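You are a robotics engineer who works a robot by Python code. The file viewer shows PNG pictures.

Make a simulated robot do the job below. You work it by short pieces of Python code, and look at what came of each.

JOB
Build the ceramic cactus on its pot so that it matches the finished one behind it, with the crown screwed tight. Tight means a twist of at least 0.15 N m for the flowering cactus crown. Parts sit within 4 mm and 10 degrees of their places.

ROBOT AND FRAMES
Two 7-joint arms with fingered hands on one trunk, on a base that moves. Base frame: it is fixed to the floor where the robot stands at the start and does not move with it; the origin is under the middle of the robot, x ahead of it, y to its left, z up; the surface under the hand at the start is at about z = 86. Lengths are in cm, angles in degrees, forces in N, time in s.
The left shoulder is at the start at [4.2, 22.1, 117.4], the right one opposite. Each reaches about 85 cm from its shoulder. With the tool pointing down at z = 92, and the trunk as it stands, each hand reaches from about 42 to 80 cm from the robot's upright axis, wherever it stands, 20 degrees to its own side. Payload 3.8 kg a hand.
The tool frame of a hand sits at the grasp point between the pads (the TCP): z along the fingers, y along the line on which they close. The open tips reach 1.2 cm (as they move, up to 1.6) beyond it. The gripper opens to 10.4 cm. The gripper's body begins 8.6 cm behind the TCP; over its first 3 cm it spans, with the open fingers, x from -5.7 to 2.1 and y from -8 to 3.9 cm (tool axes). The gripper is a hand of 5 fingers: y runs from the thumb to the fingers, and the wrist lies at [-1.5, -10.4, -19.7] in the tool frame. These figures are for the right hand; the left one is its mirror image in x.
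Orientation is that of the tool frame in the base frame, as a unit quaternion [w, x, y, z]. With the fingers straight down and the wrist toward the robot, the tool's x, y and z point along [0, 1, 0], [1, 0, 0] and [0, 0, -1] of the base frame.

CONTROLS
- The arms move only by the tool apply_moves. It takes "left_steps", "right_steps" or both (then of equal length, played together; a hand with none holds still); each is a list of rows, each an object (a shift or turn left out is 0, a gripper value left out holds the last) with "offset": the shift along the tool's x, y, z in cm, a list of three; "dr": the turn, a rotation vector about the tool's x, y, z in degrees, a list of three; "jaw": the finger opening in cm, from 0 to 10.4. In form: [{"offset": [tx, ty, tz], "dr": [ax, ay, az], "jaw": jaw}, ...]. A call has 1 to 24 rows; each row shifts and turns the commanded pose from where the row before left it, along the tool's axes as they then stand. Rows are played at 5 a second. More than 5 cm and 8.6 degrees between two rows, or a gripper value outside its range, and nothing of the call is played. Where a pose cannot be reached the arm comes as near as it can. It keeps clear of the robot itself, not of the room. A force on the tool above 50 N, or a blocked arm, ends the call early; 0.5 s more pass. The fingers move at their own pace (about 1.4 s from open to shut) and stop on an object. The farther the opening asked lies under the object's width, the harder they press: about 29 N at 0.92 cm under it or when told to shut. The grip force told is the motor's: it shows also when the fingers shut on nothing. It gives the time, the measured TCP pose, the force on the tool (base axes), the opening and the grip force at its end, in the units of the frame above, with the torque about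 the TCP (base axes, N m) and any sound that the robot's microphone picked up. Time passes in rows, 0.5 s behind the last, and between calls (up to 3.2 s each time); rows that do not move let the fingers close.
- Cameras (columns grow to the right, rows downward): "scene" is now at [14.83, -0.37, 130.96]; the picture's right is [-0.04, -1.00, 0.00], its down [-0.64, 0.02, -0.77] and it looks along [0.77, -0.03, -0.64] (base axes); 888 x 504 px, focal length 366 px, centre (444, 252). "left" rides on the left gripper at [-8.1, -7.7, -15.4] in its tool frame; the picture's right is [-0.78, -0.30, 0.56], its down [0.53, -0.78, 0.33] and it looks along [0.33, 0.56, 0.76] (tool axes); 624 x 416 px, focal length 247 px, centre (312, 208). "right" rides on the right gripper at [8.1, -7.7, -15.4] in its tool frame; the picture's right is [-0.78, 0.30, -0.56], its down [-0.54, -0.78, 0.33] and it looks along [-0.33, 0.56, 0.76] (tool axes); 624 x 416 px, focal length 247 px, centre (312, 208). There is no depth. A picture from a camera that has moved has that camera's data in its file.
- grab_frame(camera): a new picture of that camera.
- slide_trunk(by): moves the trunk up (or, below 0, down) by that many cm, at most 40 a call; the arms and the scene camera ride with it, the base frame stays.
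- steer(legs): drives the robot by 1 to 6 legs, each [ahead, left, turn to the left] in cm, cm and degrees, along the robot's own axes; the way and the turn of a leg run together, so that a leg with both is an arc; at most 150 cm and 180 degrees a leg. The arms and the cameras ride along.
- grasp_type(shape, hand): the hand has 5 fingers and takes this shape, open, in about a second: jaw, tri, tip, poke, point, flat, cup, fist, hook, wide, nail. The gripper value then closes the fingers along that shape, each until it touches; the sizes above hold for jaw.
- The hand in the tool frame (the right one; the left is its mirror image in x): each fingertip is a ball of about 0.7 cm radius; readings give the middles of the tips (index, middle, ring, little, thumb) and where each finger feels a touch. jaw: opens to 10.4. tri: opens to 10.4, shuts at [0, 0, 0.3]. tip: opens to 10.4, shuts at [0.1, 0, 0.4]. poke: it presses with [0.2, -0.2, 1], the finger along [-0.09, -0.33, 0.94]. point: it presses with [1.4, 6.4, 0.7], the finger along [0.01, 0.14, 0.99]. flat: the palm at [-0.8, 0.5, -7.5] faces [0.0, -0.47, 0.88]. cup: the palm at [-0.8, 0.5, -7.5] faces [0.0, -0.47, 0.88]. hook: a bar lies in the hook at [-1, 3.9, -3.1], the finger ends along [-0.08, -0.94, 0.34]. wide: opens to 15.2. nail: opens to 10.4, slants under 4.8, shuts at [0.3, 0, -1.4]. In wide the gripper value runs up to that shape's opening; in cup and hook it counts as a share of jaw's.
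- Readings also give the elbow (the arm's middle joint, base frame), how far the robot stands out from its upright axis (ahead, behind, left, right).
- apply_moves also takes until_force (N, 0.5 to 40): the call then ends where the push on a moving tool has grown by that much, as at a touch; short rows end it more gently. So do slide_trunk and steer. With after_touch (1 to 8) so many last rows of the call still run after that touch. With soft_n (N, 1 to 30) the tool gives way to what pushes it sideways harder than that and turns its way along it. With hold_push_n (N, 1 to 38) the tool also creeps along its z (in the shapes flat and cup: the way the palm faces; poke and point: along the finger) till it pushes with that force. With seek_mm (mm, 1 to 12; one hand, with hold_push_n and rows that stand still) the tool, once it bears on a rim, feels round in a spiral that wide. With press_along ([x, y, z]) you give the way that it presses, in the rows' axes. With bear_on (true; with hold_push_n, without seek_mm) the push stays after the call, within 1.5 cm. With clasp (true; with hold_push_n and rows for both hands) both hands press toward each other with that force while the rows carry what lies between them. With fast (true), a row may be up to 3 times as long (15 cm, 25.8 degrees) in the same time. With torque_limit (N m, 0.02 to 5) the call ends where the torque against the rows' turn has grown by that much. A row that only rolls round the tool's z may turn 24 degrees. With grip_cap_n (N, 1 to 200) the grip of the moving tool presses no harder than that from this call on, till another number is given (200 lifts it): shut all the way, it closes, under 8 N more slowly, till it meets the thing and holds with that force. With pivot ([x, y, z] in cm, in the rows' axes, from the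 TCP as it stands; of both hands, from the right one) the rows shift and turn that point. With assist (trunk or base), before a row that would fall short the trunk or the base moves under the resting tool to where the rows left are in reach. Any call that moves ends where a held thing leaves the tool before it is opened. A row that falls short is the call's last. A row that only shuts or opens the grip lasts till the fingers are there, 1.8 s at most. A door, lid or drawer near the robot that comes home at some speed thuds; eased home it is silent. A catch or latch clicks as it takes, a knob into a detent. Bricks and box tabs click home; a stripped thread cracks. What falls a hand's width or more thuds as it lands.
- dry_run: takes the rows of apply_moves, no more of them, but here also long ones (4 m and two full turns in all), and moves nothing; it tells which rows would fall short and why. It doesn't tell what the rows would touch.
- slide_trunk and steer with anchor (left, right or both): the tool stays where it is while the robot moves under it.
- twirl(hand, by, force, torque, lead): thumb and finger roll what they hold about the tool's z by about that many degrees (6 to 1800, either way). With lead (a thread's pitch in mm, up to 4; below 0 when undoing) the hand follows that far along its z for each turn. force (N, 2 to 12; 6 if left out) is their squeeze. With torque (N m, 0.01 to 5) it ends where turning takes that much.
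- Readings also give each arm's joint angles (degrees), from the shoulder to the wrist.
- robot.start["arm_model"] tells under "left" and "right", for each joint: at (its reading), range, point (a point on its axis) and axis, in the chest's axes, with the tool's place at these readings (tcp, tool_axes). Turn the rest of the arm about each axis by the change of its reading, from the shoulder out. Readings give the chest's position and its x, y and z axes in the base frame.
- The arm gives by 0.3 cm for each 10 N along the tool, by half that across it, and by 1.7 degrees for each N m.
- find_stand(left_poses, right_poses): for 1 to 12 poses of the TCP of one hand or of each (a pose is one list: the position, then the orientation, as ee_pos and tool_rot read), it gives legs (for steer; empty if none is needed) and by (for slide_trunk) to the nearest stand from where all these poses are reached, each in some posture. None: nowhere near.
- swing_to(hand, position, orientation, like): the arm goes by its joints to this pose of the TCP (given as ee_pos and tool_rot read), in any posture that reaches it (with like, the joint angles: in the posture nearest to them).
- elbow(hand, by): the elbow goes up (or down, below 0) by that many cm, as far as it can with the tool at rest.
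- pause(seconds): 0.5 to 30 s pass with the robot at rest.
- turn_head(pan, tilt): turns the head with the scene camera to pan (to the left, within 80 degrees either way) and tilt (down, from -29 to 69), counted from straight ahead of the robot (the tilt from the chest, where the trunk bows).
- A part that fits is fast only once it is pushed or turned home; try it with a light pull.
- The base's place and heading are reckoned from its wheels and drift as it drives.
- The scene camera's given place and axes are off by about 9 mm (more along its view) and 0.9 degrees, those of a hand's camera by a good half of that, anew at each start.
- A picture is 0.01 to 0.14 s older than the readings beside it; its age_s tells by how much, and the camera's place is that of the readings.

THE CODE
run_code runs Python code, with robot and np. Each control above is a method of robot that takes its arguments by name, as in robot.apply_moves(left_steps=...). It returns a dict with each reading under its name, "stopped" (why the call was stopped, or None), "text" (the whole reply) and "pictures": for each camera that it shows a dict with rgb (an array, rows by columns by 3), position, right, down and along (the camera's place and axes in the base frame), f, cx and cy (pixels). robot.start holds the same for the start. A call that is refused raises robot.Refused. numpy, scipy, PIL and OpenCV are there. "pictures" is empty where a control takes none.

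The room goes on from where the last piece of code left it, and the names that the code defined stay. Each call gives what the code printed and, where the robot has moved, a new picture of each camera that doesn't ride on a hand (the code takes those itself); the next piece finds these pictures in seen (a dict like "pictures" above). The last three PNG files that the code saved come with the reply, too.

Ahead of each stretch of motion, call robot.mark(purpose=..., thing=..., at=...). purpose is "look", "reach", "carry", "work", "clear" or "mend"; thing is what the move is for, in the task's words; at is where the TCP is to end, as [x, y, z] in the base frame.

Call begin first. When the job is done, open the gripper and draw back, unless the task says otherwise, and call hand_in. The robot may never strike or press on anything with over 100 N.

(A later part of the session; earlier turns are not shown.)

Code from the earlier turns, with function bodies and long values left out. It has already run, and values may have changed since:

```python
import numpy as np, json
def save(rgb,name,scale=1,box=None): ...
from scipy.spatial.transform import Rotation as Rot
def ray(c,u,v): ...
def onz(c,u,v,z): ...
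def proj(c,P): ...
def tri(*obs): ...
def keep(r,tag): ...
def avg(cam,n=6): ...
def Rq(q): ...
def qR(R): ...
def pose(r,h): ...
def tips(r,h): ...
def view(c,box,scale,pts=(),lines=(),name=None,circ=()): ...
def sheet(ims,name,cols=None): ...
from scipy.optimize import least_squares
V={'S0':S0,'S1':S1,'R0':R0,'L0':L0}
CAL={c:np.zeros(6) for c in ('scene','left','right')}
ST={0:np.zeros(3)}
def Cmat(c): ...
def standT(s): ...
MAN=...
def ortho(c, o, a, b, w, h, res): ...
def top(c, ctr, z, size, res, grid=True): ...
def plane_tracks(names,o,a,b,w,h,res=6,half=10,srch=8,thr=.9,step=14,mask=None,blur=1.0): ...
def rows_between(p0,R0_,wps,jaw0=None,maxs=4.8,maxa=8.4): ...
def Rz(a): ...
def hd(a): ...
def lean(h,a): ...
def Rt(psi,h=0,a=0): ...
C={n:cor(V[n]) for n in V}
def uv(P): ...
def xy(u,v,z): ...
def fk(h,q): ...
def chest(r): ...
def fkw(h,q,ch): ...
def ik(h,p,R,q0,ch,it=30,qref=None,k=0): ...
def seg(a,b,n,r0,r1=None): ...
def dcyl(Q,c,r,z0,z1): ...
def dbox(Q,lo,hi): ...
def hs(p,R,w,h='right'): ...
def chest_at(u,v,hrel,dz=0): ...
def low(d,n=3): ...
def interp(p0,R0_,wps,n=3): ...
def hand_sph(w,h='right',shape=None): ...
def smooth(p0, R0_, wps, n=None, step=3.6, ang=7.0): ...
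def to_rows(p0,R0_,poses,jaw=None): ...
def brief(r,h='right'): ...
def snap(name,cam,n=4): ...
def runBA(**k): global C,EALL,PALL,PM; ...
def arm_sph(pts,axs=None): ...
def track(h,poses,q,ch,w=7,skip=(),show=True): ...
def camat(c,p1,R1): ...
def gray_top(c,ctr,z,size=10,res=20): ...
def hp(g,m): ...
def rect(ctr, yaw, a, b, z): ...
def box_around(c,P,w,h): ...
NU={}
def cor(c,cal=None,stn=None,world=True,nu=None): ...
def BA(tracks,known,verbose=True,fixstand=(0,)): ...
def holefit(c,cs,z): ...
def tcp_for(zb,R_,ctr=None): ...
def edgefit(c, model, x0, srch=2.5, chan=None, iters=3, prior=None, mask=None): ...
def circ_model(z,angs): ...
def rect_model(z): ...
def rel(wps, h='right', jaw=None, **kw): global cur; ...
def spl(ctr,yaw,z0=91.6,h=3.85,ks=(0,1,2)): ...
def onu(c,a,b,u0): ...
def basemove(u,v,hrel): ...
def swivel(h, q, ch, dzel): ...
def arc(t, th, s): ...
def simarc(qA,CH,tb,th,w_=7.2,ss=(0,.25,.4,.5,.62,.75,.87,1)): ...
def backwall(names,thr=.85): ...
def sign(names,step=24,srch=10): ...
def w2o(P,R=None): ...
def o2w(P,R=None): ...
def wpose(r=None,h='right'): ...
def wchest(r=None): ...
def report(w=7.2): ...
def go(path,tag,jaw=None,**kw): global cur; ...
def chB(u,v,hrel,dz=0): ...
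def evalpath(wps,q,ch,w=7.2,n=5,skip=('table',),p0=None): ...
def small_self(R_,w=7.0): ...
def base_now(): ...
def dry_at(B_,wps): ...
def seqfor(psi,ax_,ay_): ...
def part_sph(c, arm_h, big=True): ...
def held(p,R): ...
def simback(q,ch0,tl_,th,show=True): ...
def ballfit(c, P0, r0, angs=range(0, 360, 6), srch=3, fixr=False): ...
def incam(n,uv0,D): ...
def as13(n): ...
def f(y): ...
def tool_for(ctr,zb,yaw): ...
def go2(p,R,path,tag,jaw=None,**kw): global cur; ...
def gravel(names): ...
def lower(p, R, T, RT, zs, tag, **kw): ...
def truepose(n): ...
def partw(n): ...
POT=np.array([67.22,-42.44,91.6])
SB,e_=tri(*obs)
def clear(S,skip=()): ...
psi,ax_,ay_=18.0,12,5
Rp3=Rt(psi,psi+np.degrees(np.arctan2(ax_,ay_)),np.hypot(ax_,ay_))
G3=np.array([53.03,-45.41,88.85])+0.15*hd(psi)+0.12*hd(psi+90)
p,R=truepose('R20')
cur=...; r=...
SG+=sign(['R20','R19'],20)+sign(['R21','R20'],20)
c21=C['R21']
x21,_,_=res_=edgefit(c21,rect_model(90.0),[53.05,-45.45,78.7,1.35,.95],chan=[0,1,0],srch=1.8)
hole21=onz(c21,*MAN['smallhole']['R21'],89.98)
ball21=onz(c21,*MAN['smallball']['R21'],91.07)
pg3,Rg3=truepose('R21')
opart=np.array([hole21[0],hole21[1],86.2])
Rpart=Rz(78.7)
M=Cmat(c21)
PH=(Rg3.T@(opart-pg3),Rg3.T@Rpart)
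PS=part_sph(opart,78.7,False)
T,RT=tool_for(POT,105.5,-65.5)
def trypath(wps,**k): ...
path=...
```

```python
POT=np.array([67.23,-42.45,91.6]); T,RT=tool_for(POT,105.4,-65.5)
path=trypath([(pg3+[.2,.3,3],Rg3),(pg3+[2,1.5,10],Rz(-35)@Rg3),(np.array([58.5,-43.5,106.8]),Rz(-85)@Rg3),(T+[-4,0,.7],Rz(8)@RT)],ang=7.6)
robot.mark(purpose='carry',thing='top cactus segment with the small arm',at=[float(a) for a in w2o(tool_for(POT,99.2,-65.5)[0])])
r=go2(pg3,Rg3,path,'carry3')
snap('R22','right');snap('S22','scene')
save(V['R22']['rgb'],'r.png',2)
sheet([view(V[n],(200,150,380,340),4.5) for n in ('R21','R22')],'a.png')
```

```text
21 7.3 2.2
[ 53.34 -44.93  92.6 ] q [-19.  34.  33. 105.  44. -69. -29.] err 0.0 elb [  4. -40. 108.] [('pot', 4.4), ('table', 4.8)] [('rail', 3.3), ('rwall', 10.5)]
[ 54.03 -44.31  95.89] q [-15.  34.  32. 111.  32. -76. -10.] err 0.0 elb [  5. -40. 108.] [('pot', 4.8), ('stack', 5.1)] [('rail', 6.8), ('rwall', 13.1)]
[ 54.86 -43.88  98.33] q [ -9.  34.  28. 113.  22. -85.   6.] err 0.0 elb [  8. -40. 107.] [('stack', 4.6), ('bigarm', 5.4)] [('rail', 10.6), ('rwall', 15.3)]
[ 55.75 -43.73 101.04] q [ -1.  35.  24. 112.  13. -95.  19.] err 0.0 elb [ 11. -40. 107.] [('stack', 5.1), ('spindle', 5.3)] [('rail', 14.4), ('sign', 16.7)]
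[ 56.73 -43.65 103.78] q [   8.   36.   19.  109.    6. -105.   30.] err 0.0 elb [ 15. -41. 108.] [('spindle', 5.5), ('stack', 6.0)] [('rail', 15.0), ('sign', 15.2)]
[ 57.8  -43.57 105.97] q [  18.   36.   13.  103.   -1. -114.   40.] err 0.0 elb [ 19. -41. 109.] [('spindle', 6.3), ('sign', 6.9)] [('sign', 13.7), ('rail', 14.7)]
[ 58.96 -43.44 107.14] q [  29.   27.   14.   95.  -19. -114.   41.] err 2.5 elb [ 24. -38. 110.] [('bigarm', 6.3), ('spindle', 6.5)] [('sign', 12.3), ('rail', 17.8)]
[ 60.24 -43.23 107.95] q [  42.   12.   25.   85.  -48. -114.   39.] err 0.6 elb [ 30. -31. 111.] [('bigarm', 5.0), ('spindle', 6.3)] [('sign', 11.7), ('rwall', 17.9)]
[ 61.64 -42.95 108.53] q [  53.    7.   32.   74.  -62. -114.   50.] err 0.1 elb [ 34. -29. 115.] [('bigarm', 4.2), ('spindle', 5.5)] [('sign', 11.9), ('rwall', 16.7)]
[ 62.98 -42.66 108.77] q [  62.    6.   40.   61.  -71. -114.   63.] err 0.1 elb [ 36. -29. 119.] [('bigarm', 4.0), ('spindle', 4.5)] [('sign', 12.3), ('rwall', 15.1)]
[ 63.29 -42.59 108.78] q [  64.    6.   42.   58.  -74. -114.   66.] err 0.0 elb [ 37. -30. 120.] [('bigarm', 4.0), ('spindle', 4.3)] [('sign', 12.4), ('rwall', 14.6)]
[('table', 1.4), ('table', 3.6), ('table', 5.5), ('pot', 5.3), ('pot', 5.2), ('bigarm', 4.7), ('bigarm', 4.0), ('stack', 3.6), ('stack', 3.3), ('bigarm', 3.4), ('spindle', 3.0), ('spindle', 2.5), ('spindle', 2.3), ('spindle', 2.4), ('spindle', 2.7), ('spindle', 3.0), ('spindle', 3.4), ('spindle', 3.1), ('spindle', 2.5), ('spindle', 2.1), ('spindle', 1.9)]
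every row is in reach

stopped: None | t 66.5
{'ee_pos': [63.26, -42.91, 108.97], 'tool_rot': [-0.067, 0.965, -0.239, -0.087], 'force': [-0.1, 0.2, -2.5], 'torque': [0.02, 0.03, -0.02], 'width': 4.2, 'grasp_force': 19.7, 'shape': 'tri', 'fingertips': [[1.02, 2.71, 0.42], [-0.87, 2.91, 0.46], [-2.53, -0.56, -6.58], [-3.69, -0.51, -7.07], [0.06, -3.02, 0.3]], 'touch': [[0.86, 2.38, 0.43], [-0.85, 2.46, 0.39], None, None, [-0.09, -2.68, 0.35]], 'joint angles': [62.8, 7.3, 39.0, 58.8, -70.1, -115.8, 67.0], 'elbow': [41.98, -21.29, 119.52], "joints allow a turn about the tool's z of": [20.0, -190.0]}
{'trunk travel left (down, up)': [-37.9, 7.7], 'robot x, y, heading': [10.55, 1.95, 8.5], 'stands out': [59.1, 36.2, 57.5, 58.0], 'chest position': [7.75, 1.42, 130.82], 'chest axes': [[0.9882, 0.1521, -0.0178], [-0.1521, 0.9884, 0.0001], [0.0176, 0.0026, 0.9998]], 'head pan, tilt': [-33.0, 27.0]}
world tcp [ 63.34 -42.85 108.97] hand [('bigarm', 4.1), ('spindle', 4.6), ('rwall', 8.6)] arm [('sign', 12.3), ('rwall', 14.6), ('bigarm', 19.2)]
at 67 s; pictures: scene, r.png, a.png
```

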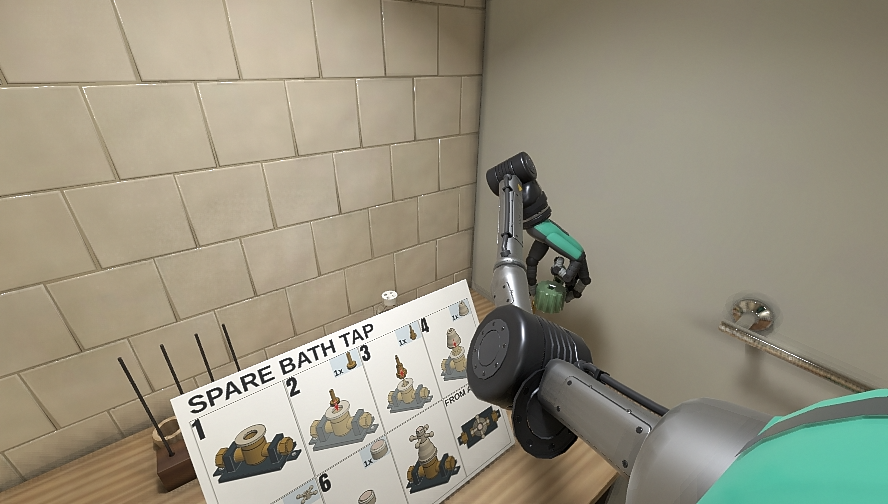

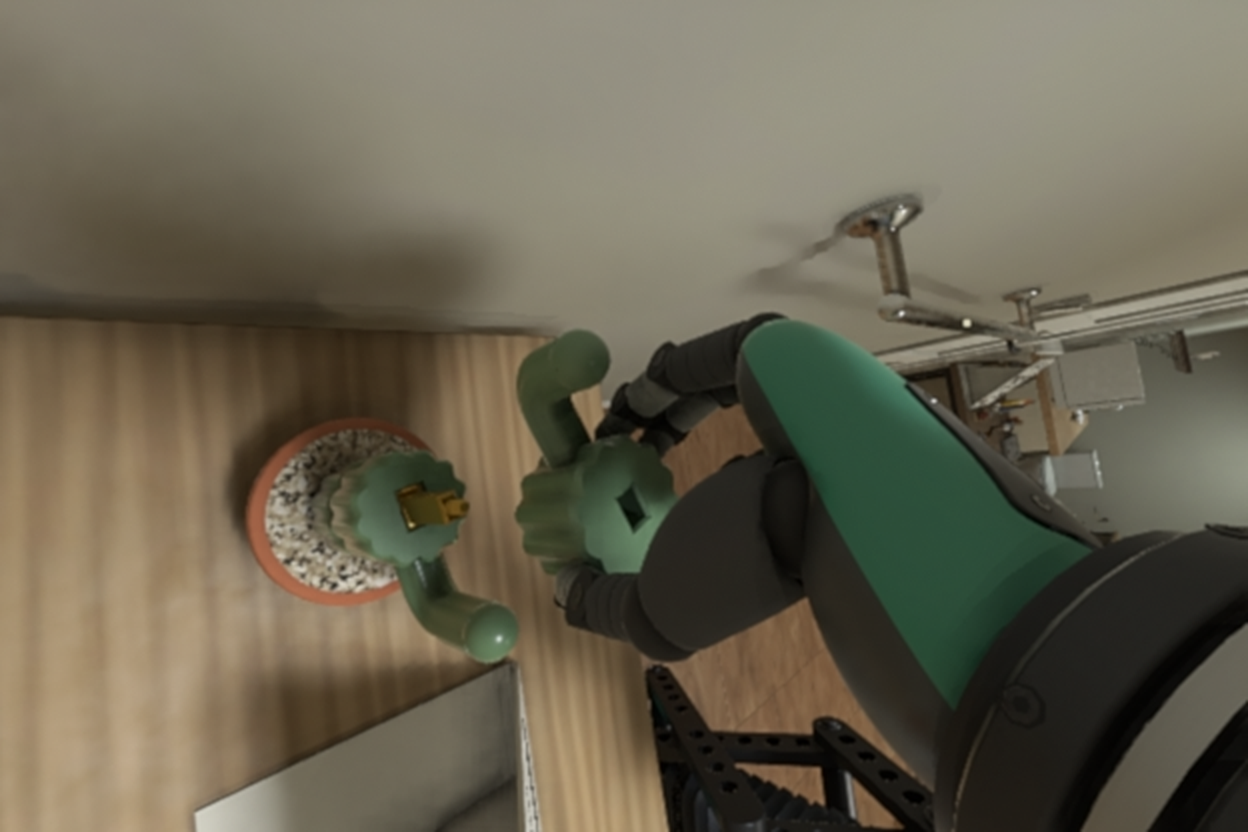

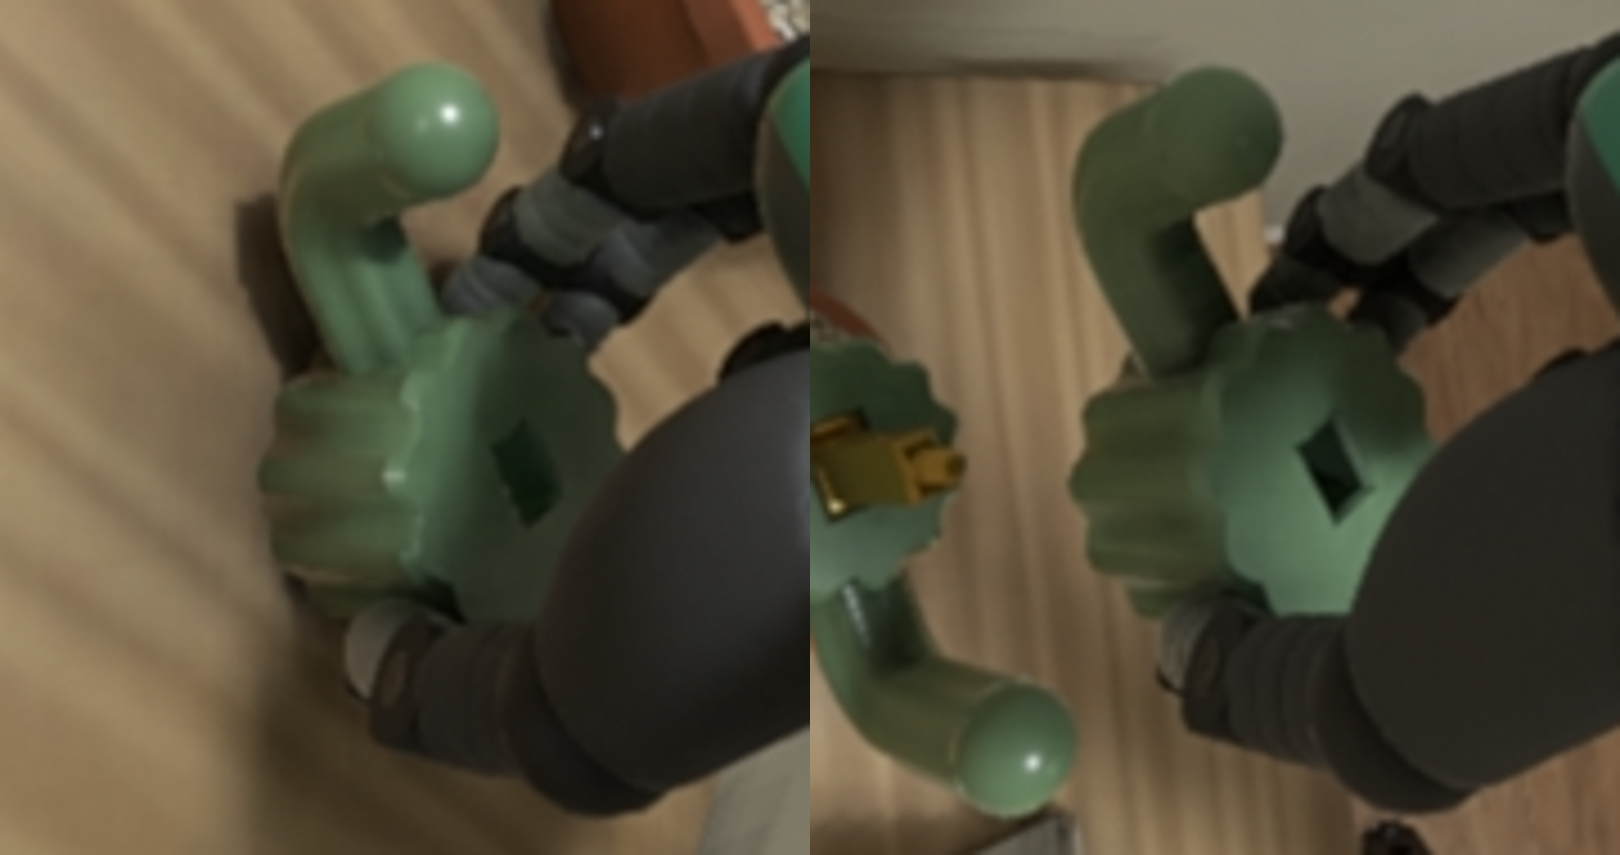

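```python
def gravel2(names,thr=.75): return plane_tracks(names,np.array([POT[0]+6,POT[1]+6,91.6]),np.array([0,-1.,0]),np.array([-1.,0,0]),12,12,res=20,half=12,srch=8,thr=thr,step=14,mask=((np.hypot(*(np.mgrid[:240,:240]-120))<76)&(np.hypot(*(np.mgrid[:240,:240]-120))>58)).astype(np.uint8),blur=2.0)
t=gravel2(['R22','R9','R15','R7']); print(len(t)); SG+=t
MAN['tip']['R22']=(200+(955-810)/4.5,150+464/4.5)
runBA(verbose=False); print(NU['R22'],ST[3],CAL['right'])
c21=C['R21']
def asv(n,ref):
    q=dict(C[ref]); q['rgb']=V[n]['rgb']; return q
ball21=onz(c21,*MAN['smallball']['R21'],91.03)
u22,_=ballfit(asv('R22','R21'),onz(c21,200+(1217-810)/4.5,150+133/4.5,91.03),1.0,angs=range(0,360,5),srch=2); print(MAN['smallball']['R21'],u22)
xa=edgefit(c21,rect_model(89.97),[53.05,-45.45,78.7,1.35,.95],chan=[0,1,0],srch=1.8,prior=[1,1,3,.05,.05]); xb=edgefit(asv('R22','R21'),rect_model(89.97),[53.05,-45.45,78.7,1.35,.95],chan=[0,1,0],srch=1.8,prior=[1,1,3,.05,.05]); print(xa,xb)
sheet([view(asv(n,'R21'),(250,155,350,295),7,lines=[rect(xa[0],xa[0][2],1.4,1.0,89.97)]) for n in ('R21','R22')],'a.png')
sheet([top(C['R22'],POT,z,4,120) for z in (99.2,103.0,104.5)],'b.png',3)
```

```text
23
tip [ 67.2  -42.48 104.53]; smallhole [ 53.02 -45.51  89.96]; smallball [ 54.1  -39.99  91.02]; signtr [ 68.06 -27.76 112.52]; signbr [ 53.56 -31.18  86.26]; basehole [40.78 -5.64 90.01]; signbl [44.12  9.89 86.34]; flower [39.21 34.21 91.08]; mflower [ 53.74  32.32 108.63]; mbig [ 52.47  37.78 103.05]; msmall [ 55.07  26.84 104.41]; farhole [ 90.46 -32.31  90.15]; farball [ 84.8  -33.49  94.06]; 
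[-0.07 -0.08 -0.07 -0.03  0.04 -0.01] [ 0.11  0.09 -0.16] [-0.11  0.05 -0.49  0.44  0.09  0.18]
(np.float64(295.7676124966765), np.float64(179.42489104985398)) [289.91 180.1 ]
(array([ 53.04, -45.54,  79.8 ,   1.48,   1.07]), 0.13, 48) (array([ 52.95, -45.45,  82.29,   1.47,   0.85]), 0.03, 48)
at 67 s; pictures: a.png, b.png
```

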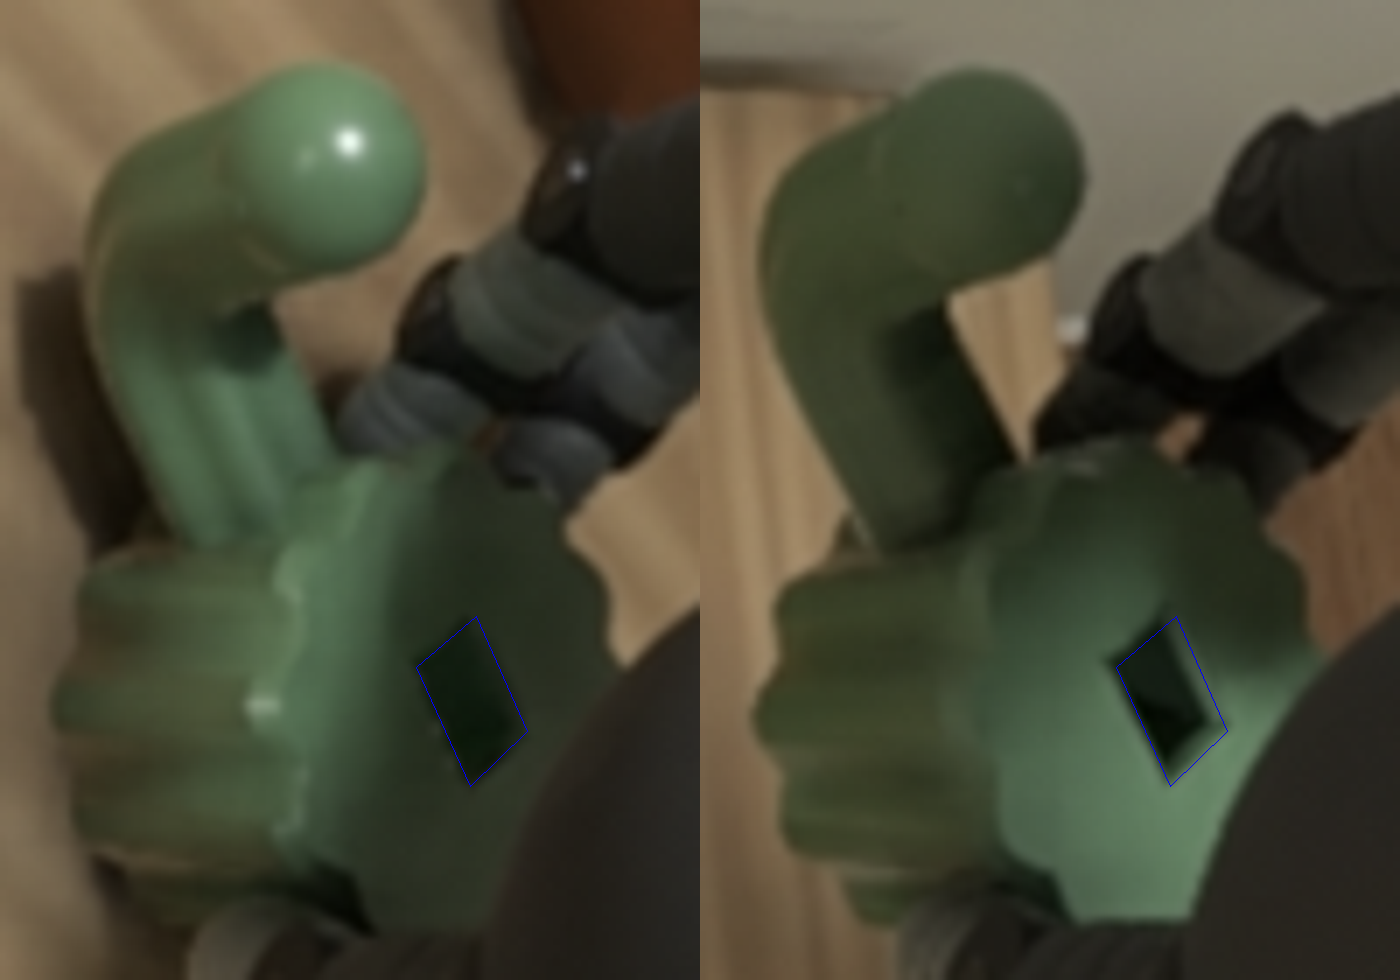

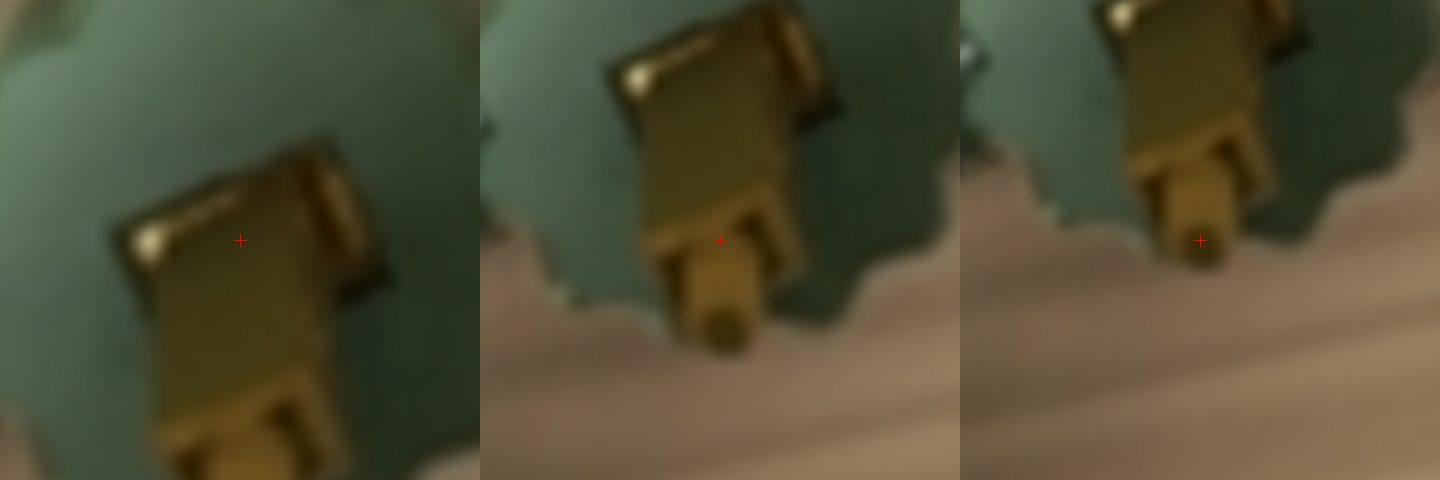

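```python
U=lambda a,b:(250+a/7,155+b/7)
holeP=onz(c21,*U(473,700),89.97)
feats=[(ball21,(289.91,180.1),(.2,.2)),(holeP,U(467,691),(.35,.35)),(onz(c21,*U(52,707),86.35),U(53,717),(.3,.5)),(onz(c21,*U(607,600),89.9),U(605,582),(.4,1.2)),(onz(c21,*U(85,265),88.6),U(58,265),(.4,1.5))]
obsP=np.array([f_[0] for f_ in feats]);obsU=np.array([f_[1] for f_ in feats]);sg=np.array([f_[2] for f_ in feats]); print(obsP, np.degrees(np.arctan2(*(ball21-holeP)[[1,0]])))
ctr=np.array([holeP[0],holeP[1],88.5])
def f(y):
    Q=(obsP-ctr)@Rot.from_rotvec(np.radians(y[:3])).as_matrix().T+ctr+y[3:]
    return np.r_[((proj(c21,Q)-obsU)/sg).ravel(),y[3:]/.08,y[:3]/np.array([3,3,1.5])]
s=least_squares(f,np.zeros(6)); print(s.x,s.fun,np.sqrt(np.diag(np.linalg.inv(s.jac.T@s.jac))))
Dr=Rot.from_rotvec(np.radians(s.x[:3])).as_matrix()
Rpart=Dr@Rz(78.8); opart=Dr@(np.array([holeP[0],holeP[1],86.2])-ctr)+ctr+s.x[3:]
M=Cmat(c21); PC=(M.T@(opart-c21['position']),M.T@Rpart)
p,R=truepose('R22'); pb,Rp_=partw('R22'); PH=(R.T@(pb-p),R.T@Rp_); print(pb,Rp_[:,2],PH[0])
POT=np.array([67.17,-42.49,91.6]); T,RT=tool_for(POT,105.1,-65.5); print(T)
path=smooth(p,R,[(T+[-.6,0,.4],RT),(T,RT)],n=5)
track('right',path+[(T-[0,0,3],RT),(T-[0,0,6],RT)],cur['right_joint angles'],wchest(),5)
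print(robot.dry_run(right_steps=to_rows(p,R,path+[(T-[0,0,3],RT),(T-[0,0,6],RT)]))['text'])
```

```text
[[ 54.08 -40.    91.03]
 [ 53.04 -45.53  89.97]
 [ 50.94 -43.72  86.35]
 [ 55.39 -46.18  89.9 ]
 [ 52.95 -39.79  88.6 ]] 79.35420755908261
[-2.4  -1.25  2.24  0.04  0.02 -0.04] [ 0.19 -0.58 -0.04  0.98  0.46 -0.25 -0.43  0.48 -0.48  1.33  0.54  0.25 -0.49 -0.8  -0.42  1.49] [0.51 0.64 0.55 0.03 0.03 0.04]
[ 63.1  -42.44 106.04] [ 0.04 -0.01  1.  ] [0.27 0.22 2.71]
[ 67.28 -42.63 107.83]
[ 63.69 -42.59 108.75] q [  65.    6.   42.   57.  -74. -114.   69.] err 0.1 elb [ 37. -30. 120.] [('bigarm', 3.9), ('spindle', 4.1)] [('sign', 12.3), ('rwall', 14.4)]
[ 64.5  -42.61 108.67] q [  67.    7.   43.   52.  -74. -114.   74.] err 0.0 elb [ 37. -30. 121.] [('spindle', 3.7), ('bigarm', 4.0)] [('sign', 12.4), ('rwall', 13.9)]
[ 65.68 -42.62 108.47] q [  71.   10.   44.   45.  -73. -114.   81.] err 0.0 elb [ 37. -32. 123.] [('spindle', 3.4), ('bigarm', 4.2)] [('sign', 12.5), ('rwall', 13.1)]
[ 66.7  -42.63 108.22] q [  74.   12.   45.   37.  -72. -113.   87.] err 0.0 elb [ 37. -33. 125.] [('spindle', 3.2), ('bigarm', 4.6)] [('rwall', 12.5), ('sign', 12.8)]
[ 67.28 -42.63 107.83] q [  76.   14.   45.   31.  -72. -112.   90.] err 0.0 elb [ 37. -34. 125.] [('spindle', 2.7), ('bigarm', 4.6)] [('rwall', 12.3), ('sign', 12.8)]
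[ 67.28 -42.63 104.83] q [  74.   14.   47.   29.  -71. -109.   93.] err 0.0 elb [ 37. -34. 125.] [('spindle', 1.7), ('bigarm', 3.2)] [('sign', 10.6), ('rwall', 12.2)]
[ 67.28 -42.63 101.83] q [  73.   15.   48.   25.  -70. -106.   96.] err 0.0 elb [ 36. -34. 124.] [('stack', 1.1), ('spindle', 1.4)] [('sign', 8.7), ('rwall', 12.0)]
every row is in reach
right fingertips at the last pose, as now bent (base frame): [[66.2, -45.4, 101.0], [64.6, -44.4, 101.3], [66.0, -42.0, 108.8], [65.1, -41.4, 109.5], [69.0, -40.2, 101.8]]
at 67 s; pictures: scene
```

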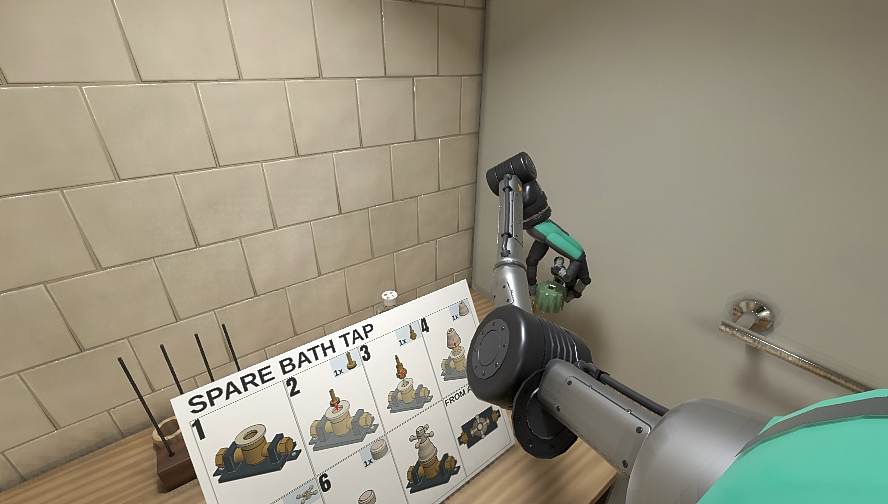

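```python
r=go2(p,R,path,'over3')
snap('R23','right');snap('S23','scene')
t=gravel2(['R23','R22','R9']); print(len(t)); SG+=t
runBA(verbose=False); print(NU['R23'])
pb,Rp_=partw('R23'); print('bottom',pb,Rp_[:,2].round(3),np.degrees(np.arctan2(Rp_[1,0],Rp_[0,0])))
def ring(c,r_,z): return [np.array([c[0],c[1],z])+r_*hd(a) for a in range(0,361,10)]
sheet([view(C['R23'],(140,150,360,360),5,lines=[ring(POT,4.58,91.6),rect(POT,114.5,1.85,1.25,99.25),rect(POT,114.5,1.15,.75,103.05),rect(pb+3.77*Rp_[:,2],114.5,1.4,1.0,pb[2]+3.77)])],'a.png')
sheet([top(C['R23'],POT,99.25,6,120)],'b.png')
```

```text
stopped: None | t 68.0
{'ee_pos': [67.2, -42.66, 107.88], 'tool_rot': [-0.07, 0.943, -0.319, -0.065], 'force': [0.7, 0.0, -2.6], 'torque': [0.01, 0.01, 0.0], 'width': 4.2, 'grasp_force': 20.3, 'shape': 'tri', 'fingertips': [[1.02, 2.71, 0.42], [-0.87, 2.91, 0.46], [-2.53, -0.56, -6.58], [-3.69, -0.51, -7.07], [0.06, -3.02, 0.3]], 'touch': [[0.9, 2.4, 0.41], [-0.8, 2.57, 0.38], None, None, [-0.16, -2.67, 0.29]], 'joint angles': [74.8, 14.4, 41.7, 31.9, -68.4, -112.8, 89.7], 'elbow': [43.54, -24.76, 125.0], "joints allow a turn about the tool's z of": [0.0, -190.0]}
{'trunk travel left (down, up)': [-37.9, 7.7], 'robot x, y, heading': [10.55, 1.95, 8.5], 'stands out': [63.2, 36.2, 57.5, 58.4], 'chest position': [7.9, 1.44, 131.0], 'chest axes': [[0.9882, 0.152, -0.0177], [-0.1521, 0.9884, 0.0002], [0.0175, 0.0025, 0.9998]], 'head pan, tilt': [-33.0, 27.0]}
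world tcp [ 67.3  -42.59 107.88] hand [('spindle', 3.6), ('bigarm', 4.9), ('rwall', 6.9)] arm [('rwall', 12.2), ('sign', 12.9), ('bwall', 19.7)]
16
tip [ 67.18 -42.48 104.54]; smallhole [ 53.01 -45.5   89.97]; smallball [ 54.09 -39.99  91.03]; signtr [ 68.05 -27.76 112.53]; signbr [ 53.55 -31.18  86.27]; basehole [40.77 -5.64 90.02]; signbl [44.11  9.89 86.35]; flower [39.2  34.21 91.08]; mflower [ 53.74  32.32 108.63]; mbig [ 52.47  37.77 103.05]; msmall [ 55.06  26.83 104.41]; farhole [ 90.45 -32.31  90.15]; farball [ 84.79 -33.49  94.07]; 
[-0.06 -0.08  0.   -0.02  0.01 -0.01]
bottom [ 67.13 -42.47 105.17] [0.01 0.   1.  ] -65.08535372970134
at 68 s; pictures: scene, a.png, b.png
```

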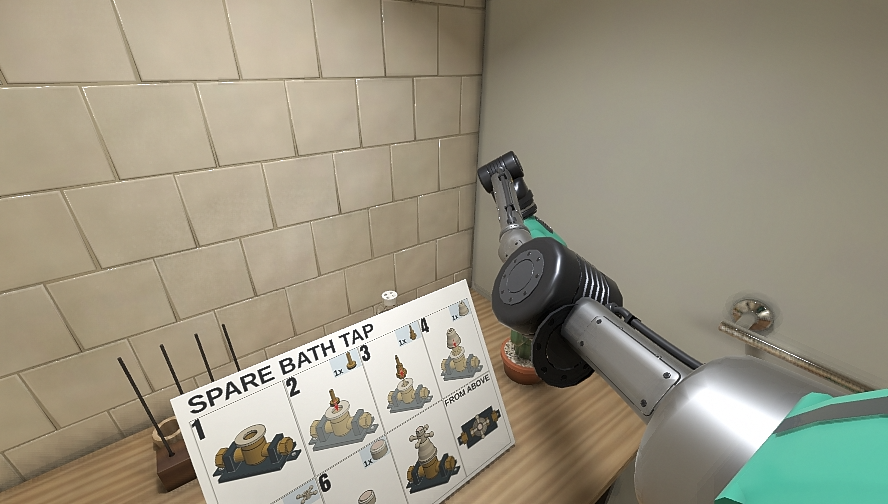

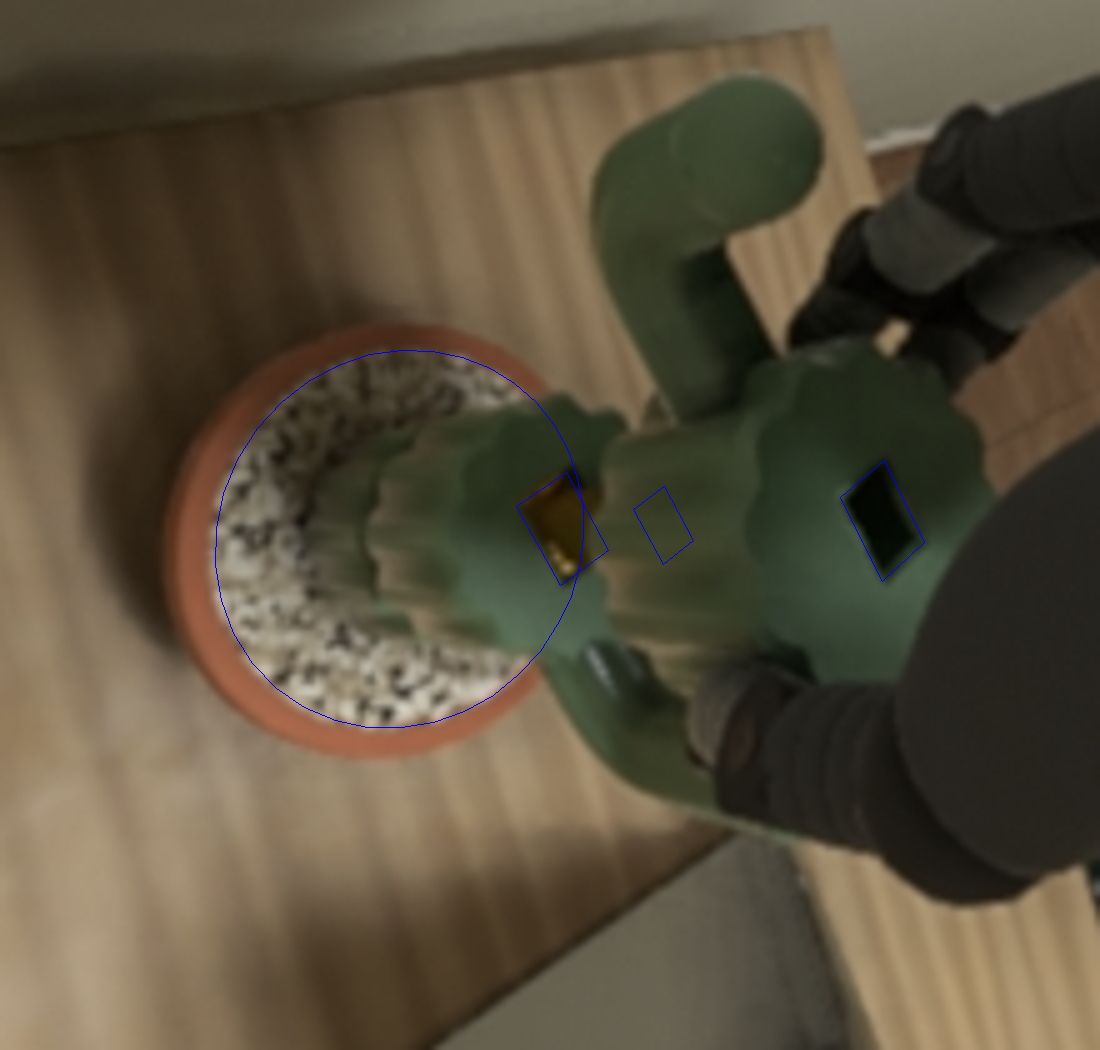

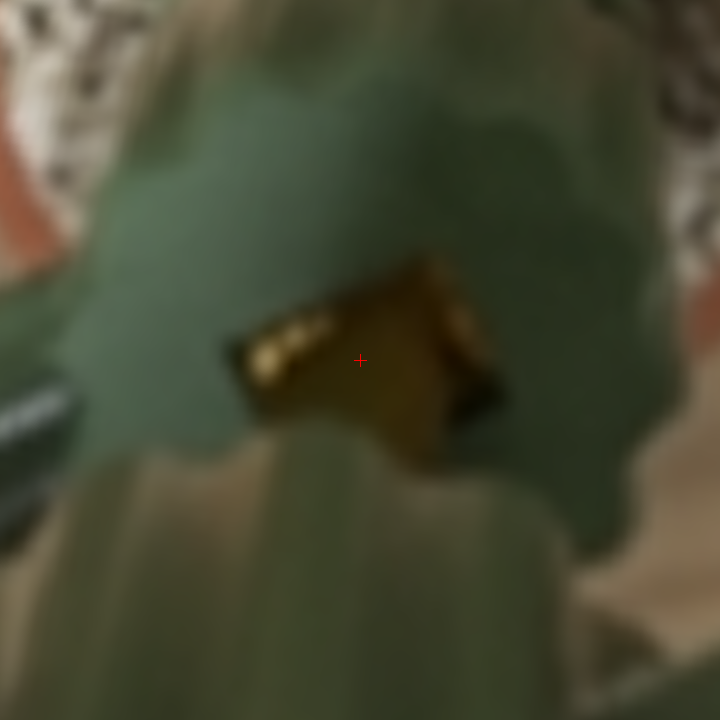

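```python
p,R=truepose('R23'); T,RT=tool_for([67.16,-42.5],105.1,-65.5)
r=lower(p,R,T,RT,[.35,.7,1.1,1.6,2.0,2.4,2.9,5.2,5.7,6.1,6.4],'seat3',until_force=5)
snap('R24','right');snap('S24','scene'); C['R24']=cor(V['R24']); pb,Rp_=partw('R24'); print(pb)
sheet([view(V['R24'],(170,150,380,360),5)],'c.png')
```

```text
stopped: stopped in row 10 (right hand): the force on the tool changed by as much as was asked; the commanded pose now lies on the row's line, as far along as the tool got | t 71.3
{'ee_pos': [67.25, -42.82, 102.48], 'tool_rot': [-0.072, 0.941, -0.323, -0.062], 'force': [0.2, -1.2, -0.5], 'torque': [-0.04, 0.03, 0.0], 'width': 4.2, 'grasp_force': 20.0, 'shape': 'tri', 'fingertips': [[1.02, 2.71, 0.42], [-0.87, 2.91, 0.46], [-2.53, -0.56, -6.58], [-3.69, -0.51, -7.07], [0.06, -3.02, 0.3]], 'touch': [[0.89, 2.42, 0.32], [-0.81, 2.45, 0.37], None, None, [-0.11, -2.72, 0.28]], 'joint angles': [72.1, 16.0, 43.4, 25.9, -65.6, -107.4, 95.6], 'elbow': [42.84, -25.38, 123.96], "joints allow a turn about the tool's z of": [0.0, -180.0]}
{'trunk travel left (down, up)': [-37.9, 7.8], 'robot x, y, heading': [10.55, 1.94, 8.5], 'stands out': [63.1, 36.2, 57.5, 58.5], 'chest position': [7.88, 1.46, 131.0], 'chest axes': [[0.9882, 0.152, -0.0175], [-0.152, 0.9884, 0.0], [0.0173, 0.0027, 0.9998]], 'head pan, tilt': [-33.0, 27.0], 'stopped in row 10 (right hand)': "the force on the tool changed by as much as was asked; the commanded pose now lies on the row's line, as far along as the tool got"}
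world tcp [ 67.35 -42.75 102.48] hand [('spindle', 1.9), ('stack', 2.2), ('bigarm', 3.5)] arm [('sign', 9.2), ('rwall', 11.9), ('bigarm', 16.0)]
[ 67.08 -42.61  99.66]
at 71 s; pictures: scene, c.png
```

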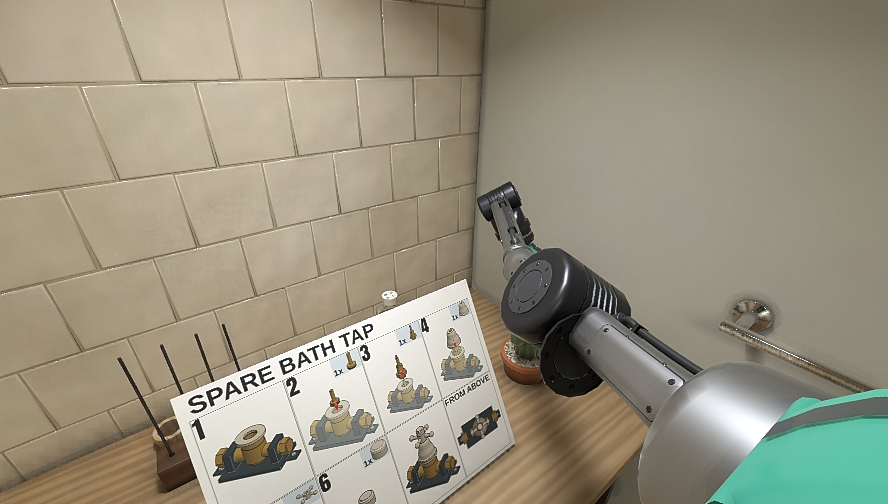

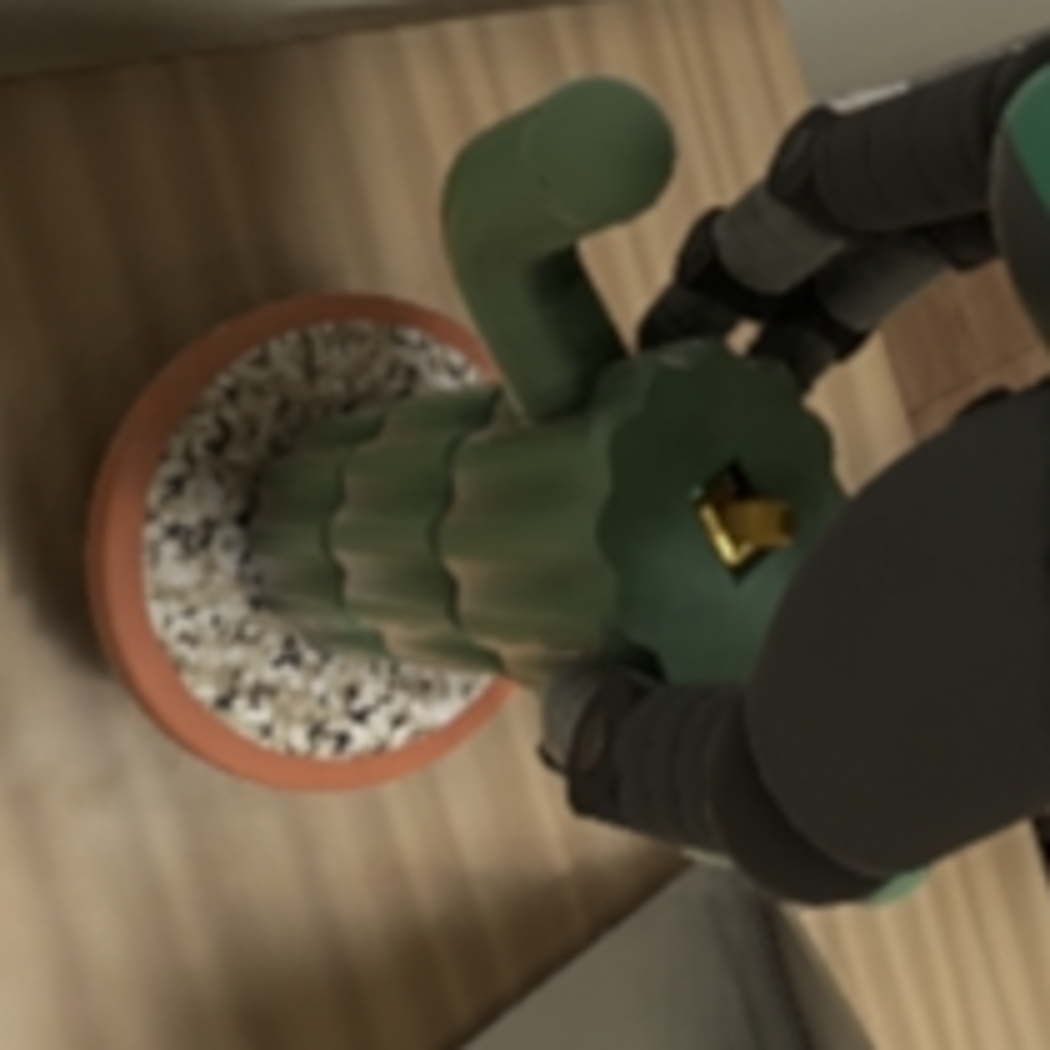

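```python
CRc=np.array([39.2,34.2,86.25])
prof=[(0,2.45),(.6,2.6),(1.2,2.62),(1.8,2.55),(2.4,2.35),(3.0,2.05),(3.6,1.5),(4.1,.7)]
ims=[]
for n,sc in (('S0',9),('S2',9),('L1',11)):
    c=C[n]; w_=70 if n!='L1' else 57
    ims.append(view(c,box_around(c,CRc+[0,0,2.3],w_,w_),sc,lines=[ring(CRc,r_,CRc[2]+z) for z,r_ in prof]))
sheet(ims,'a.png')
save(V['R24']['rgb'],'r.png',2)
```

```text
at 71 s; pictures: a.png, r.png
```

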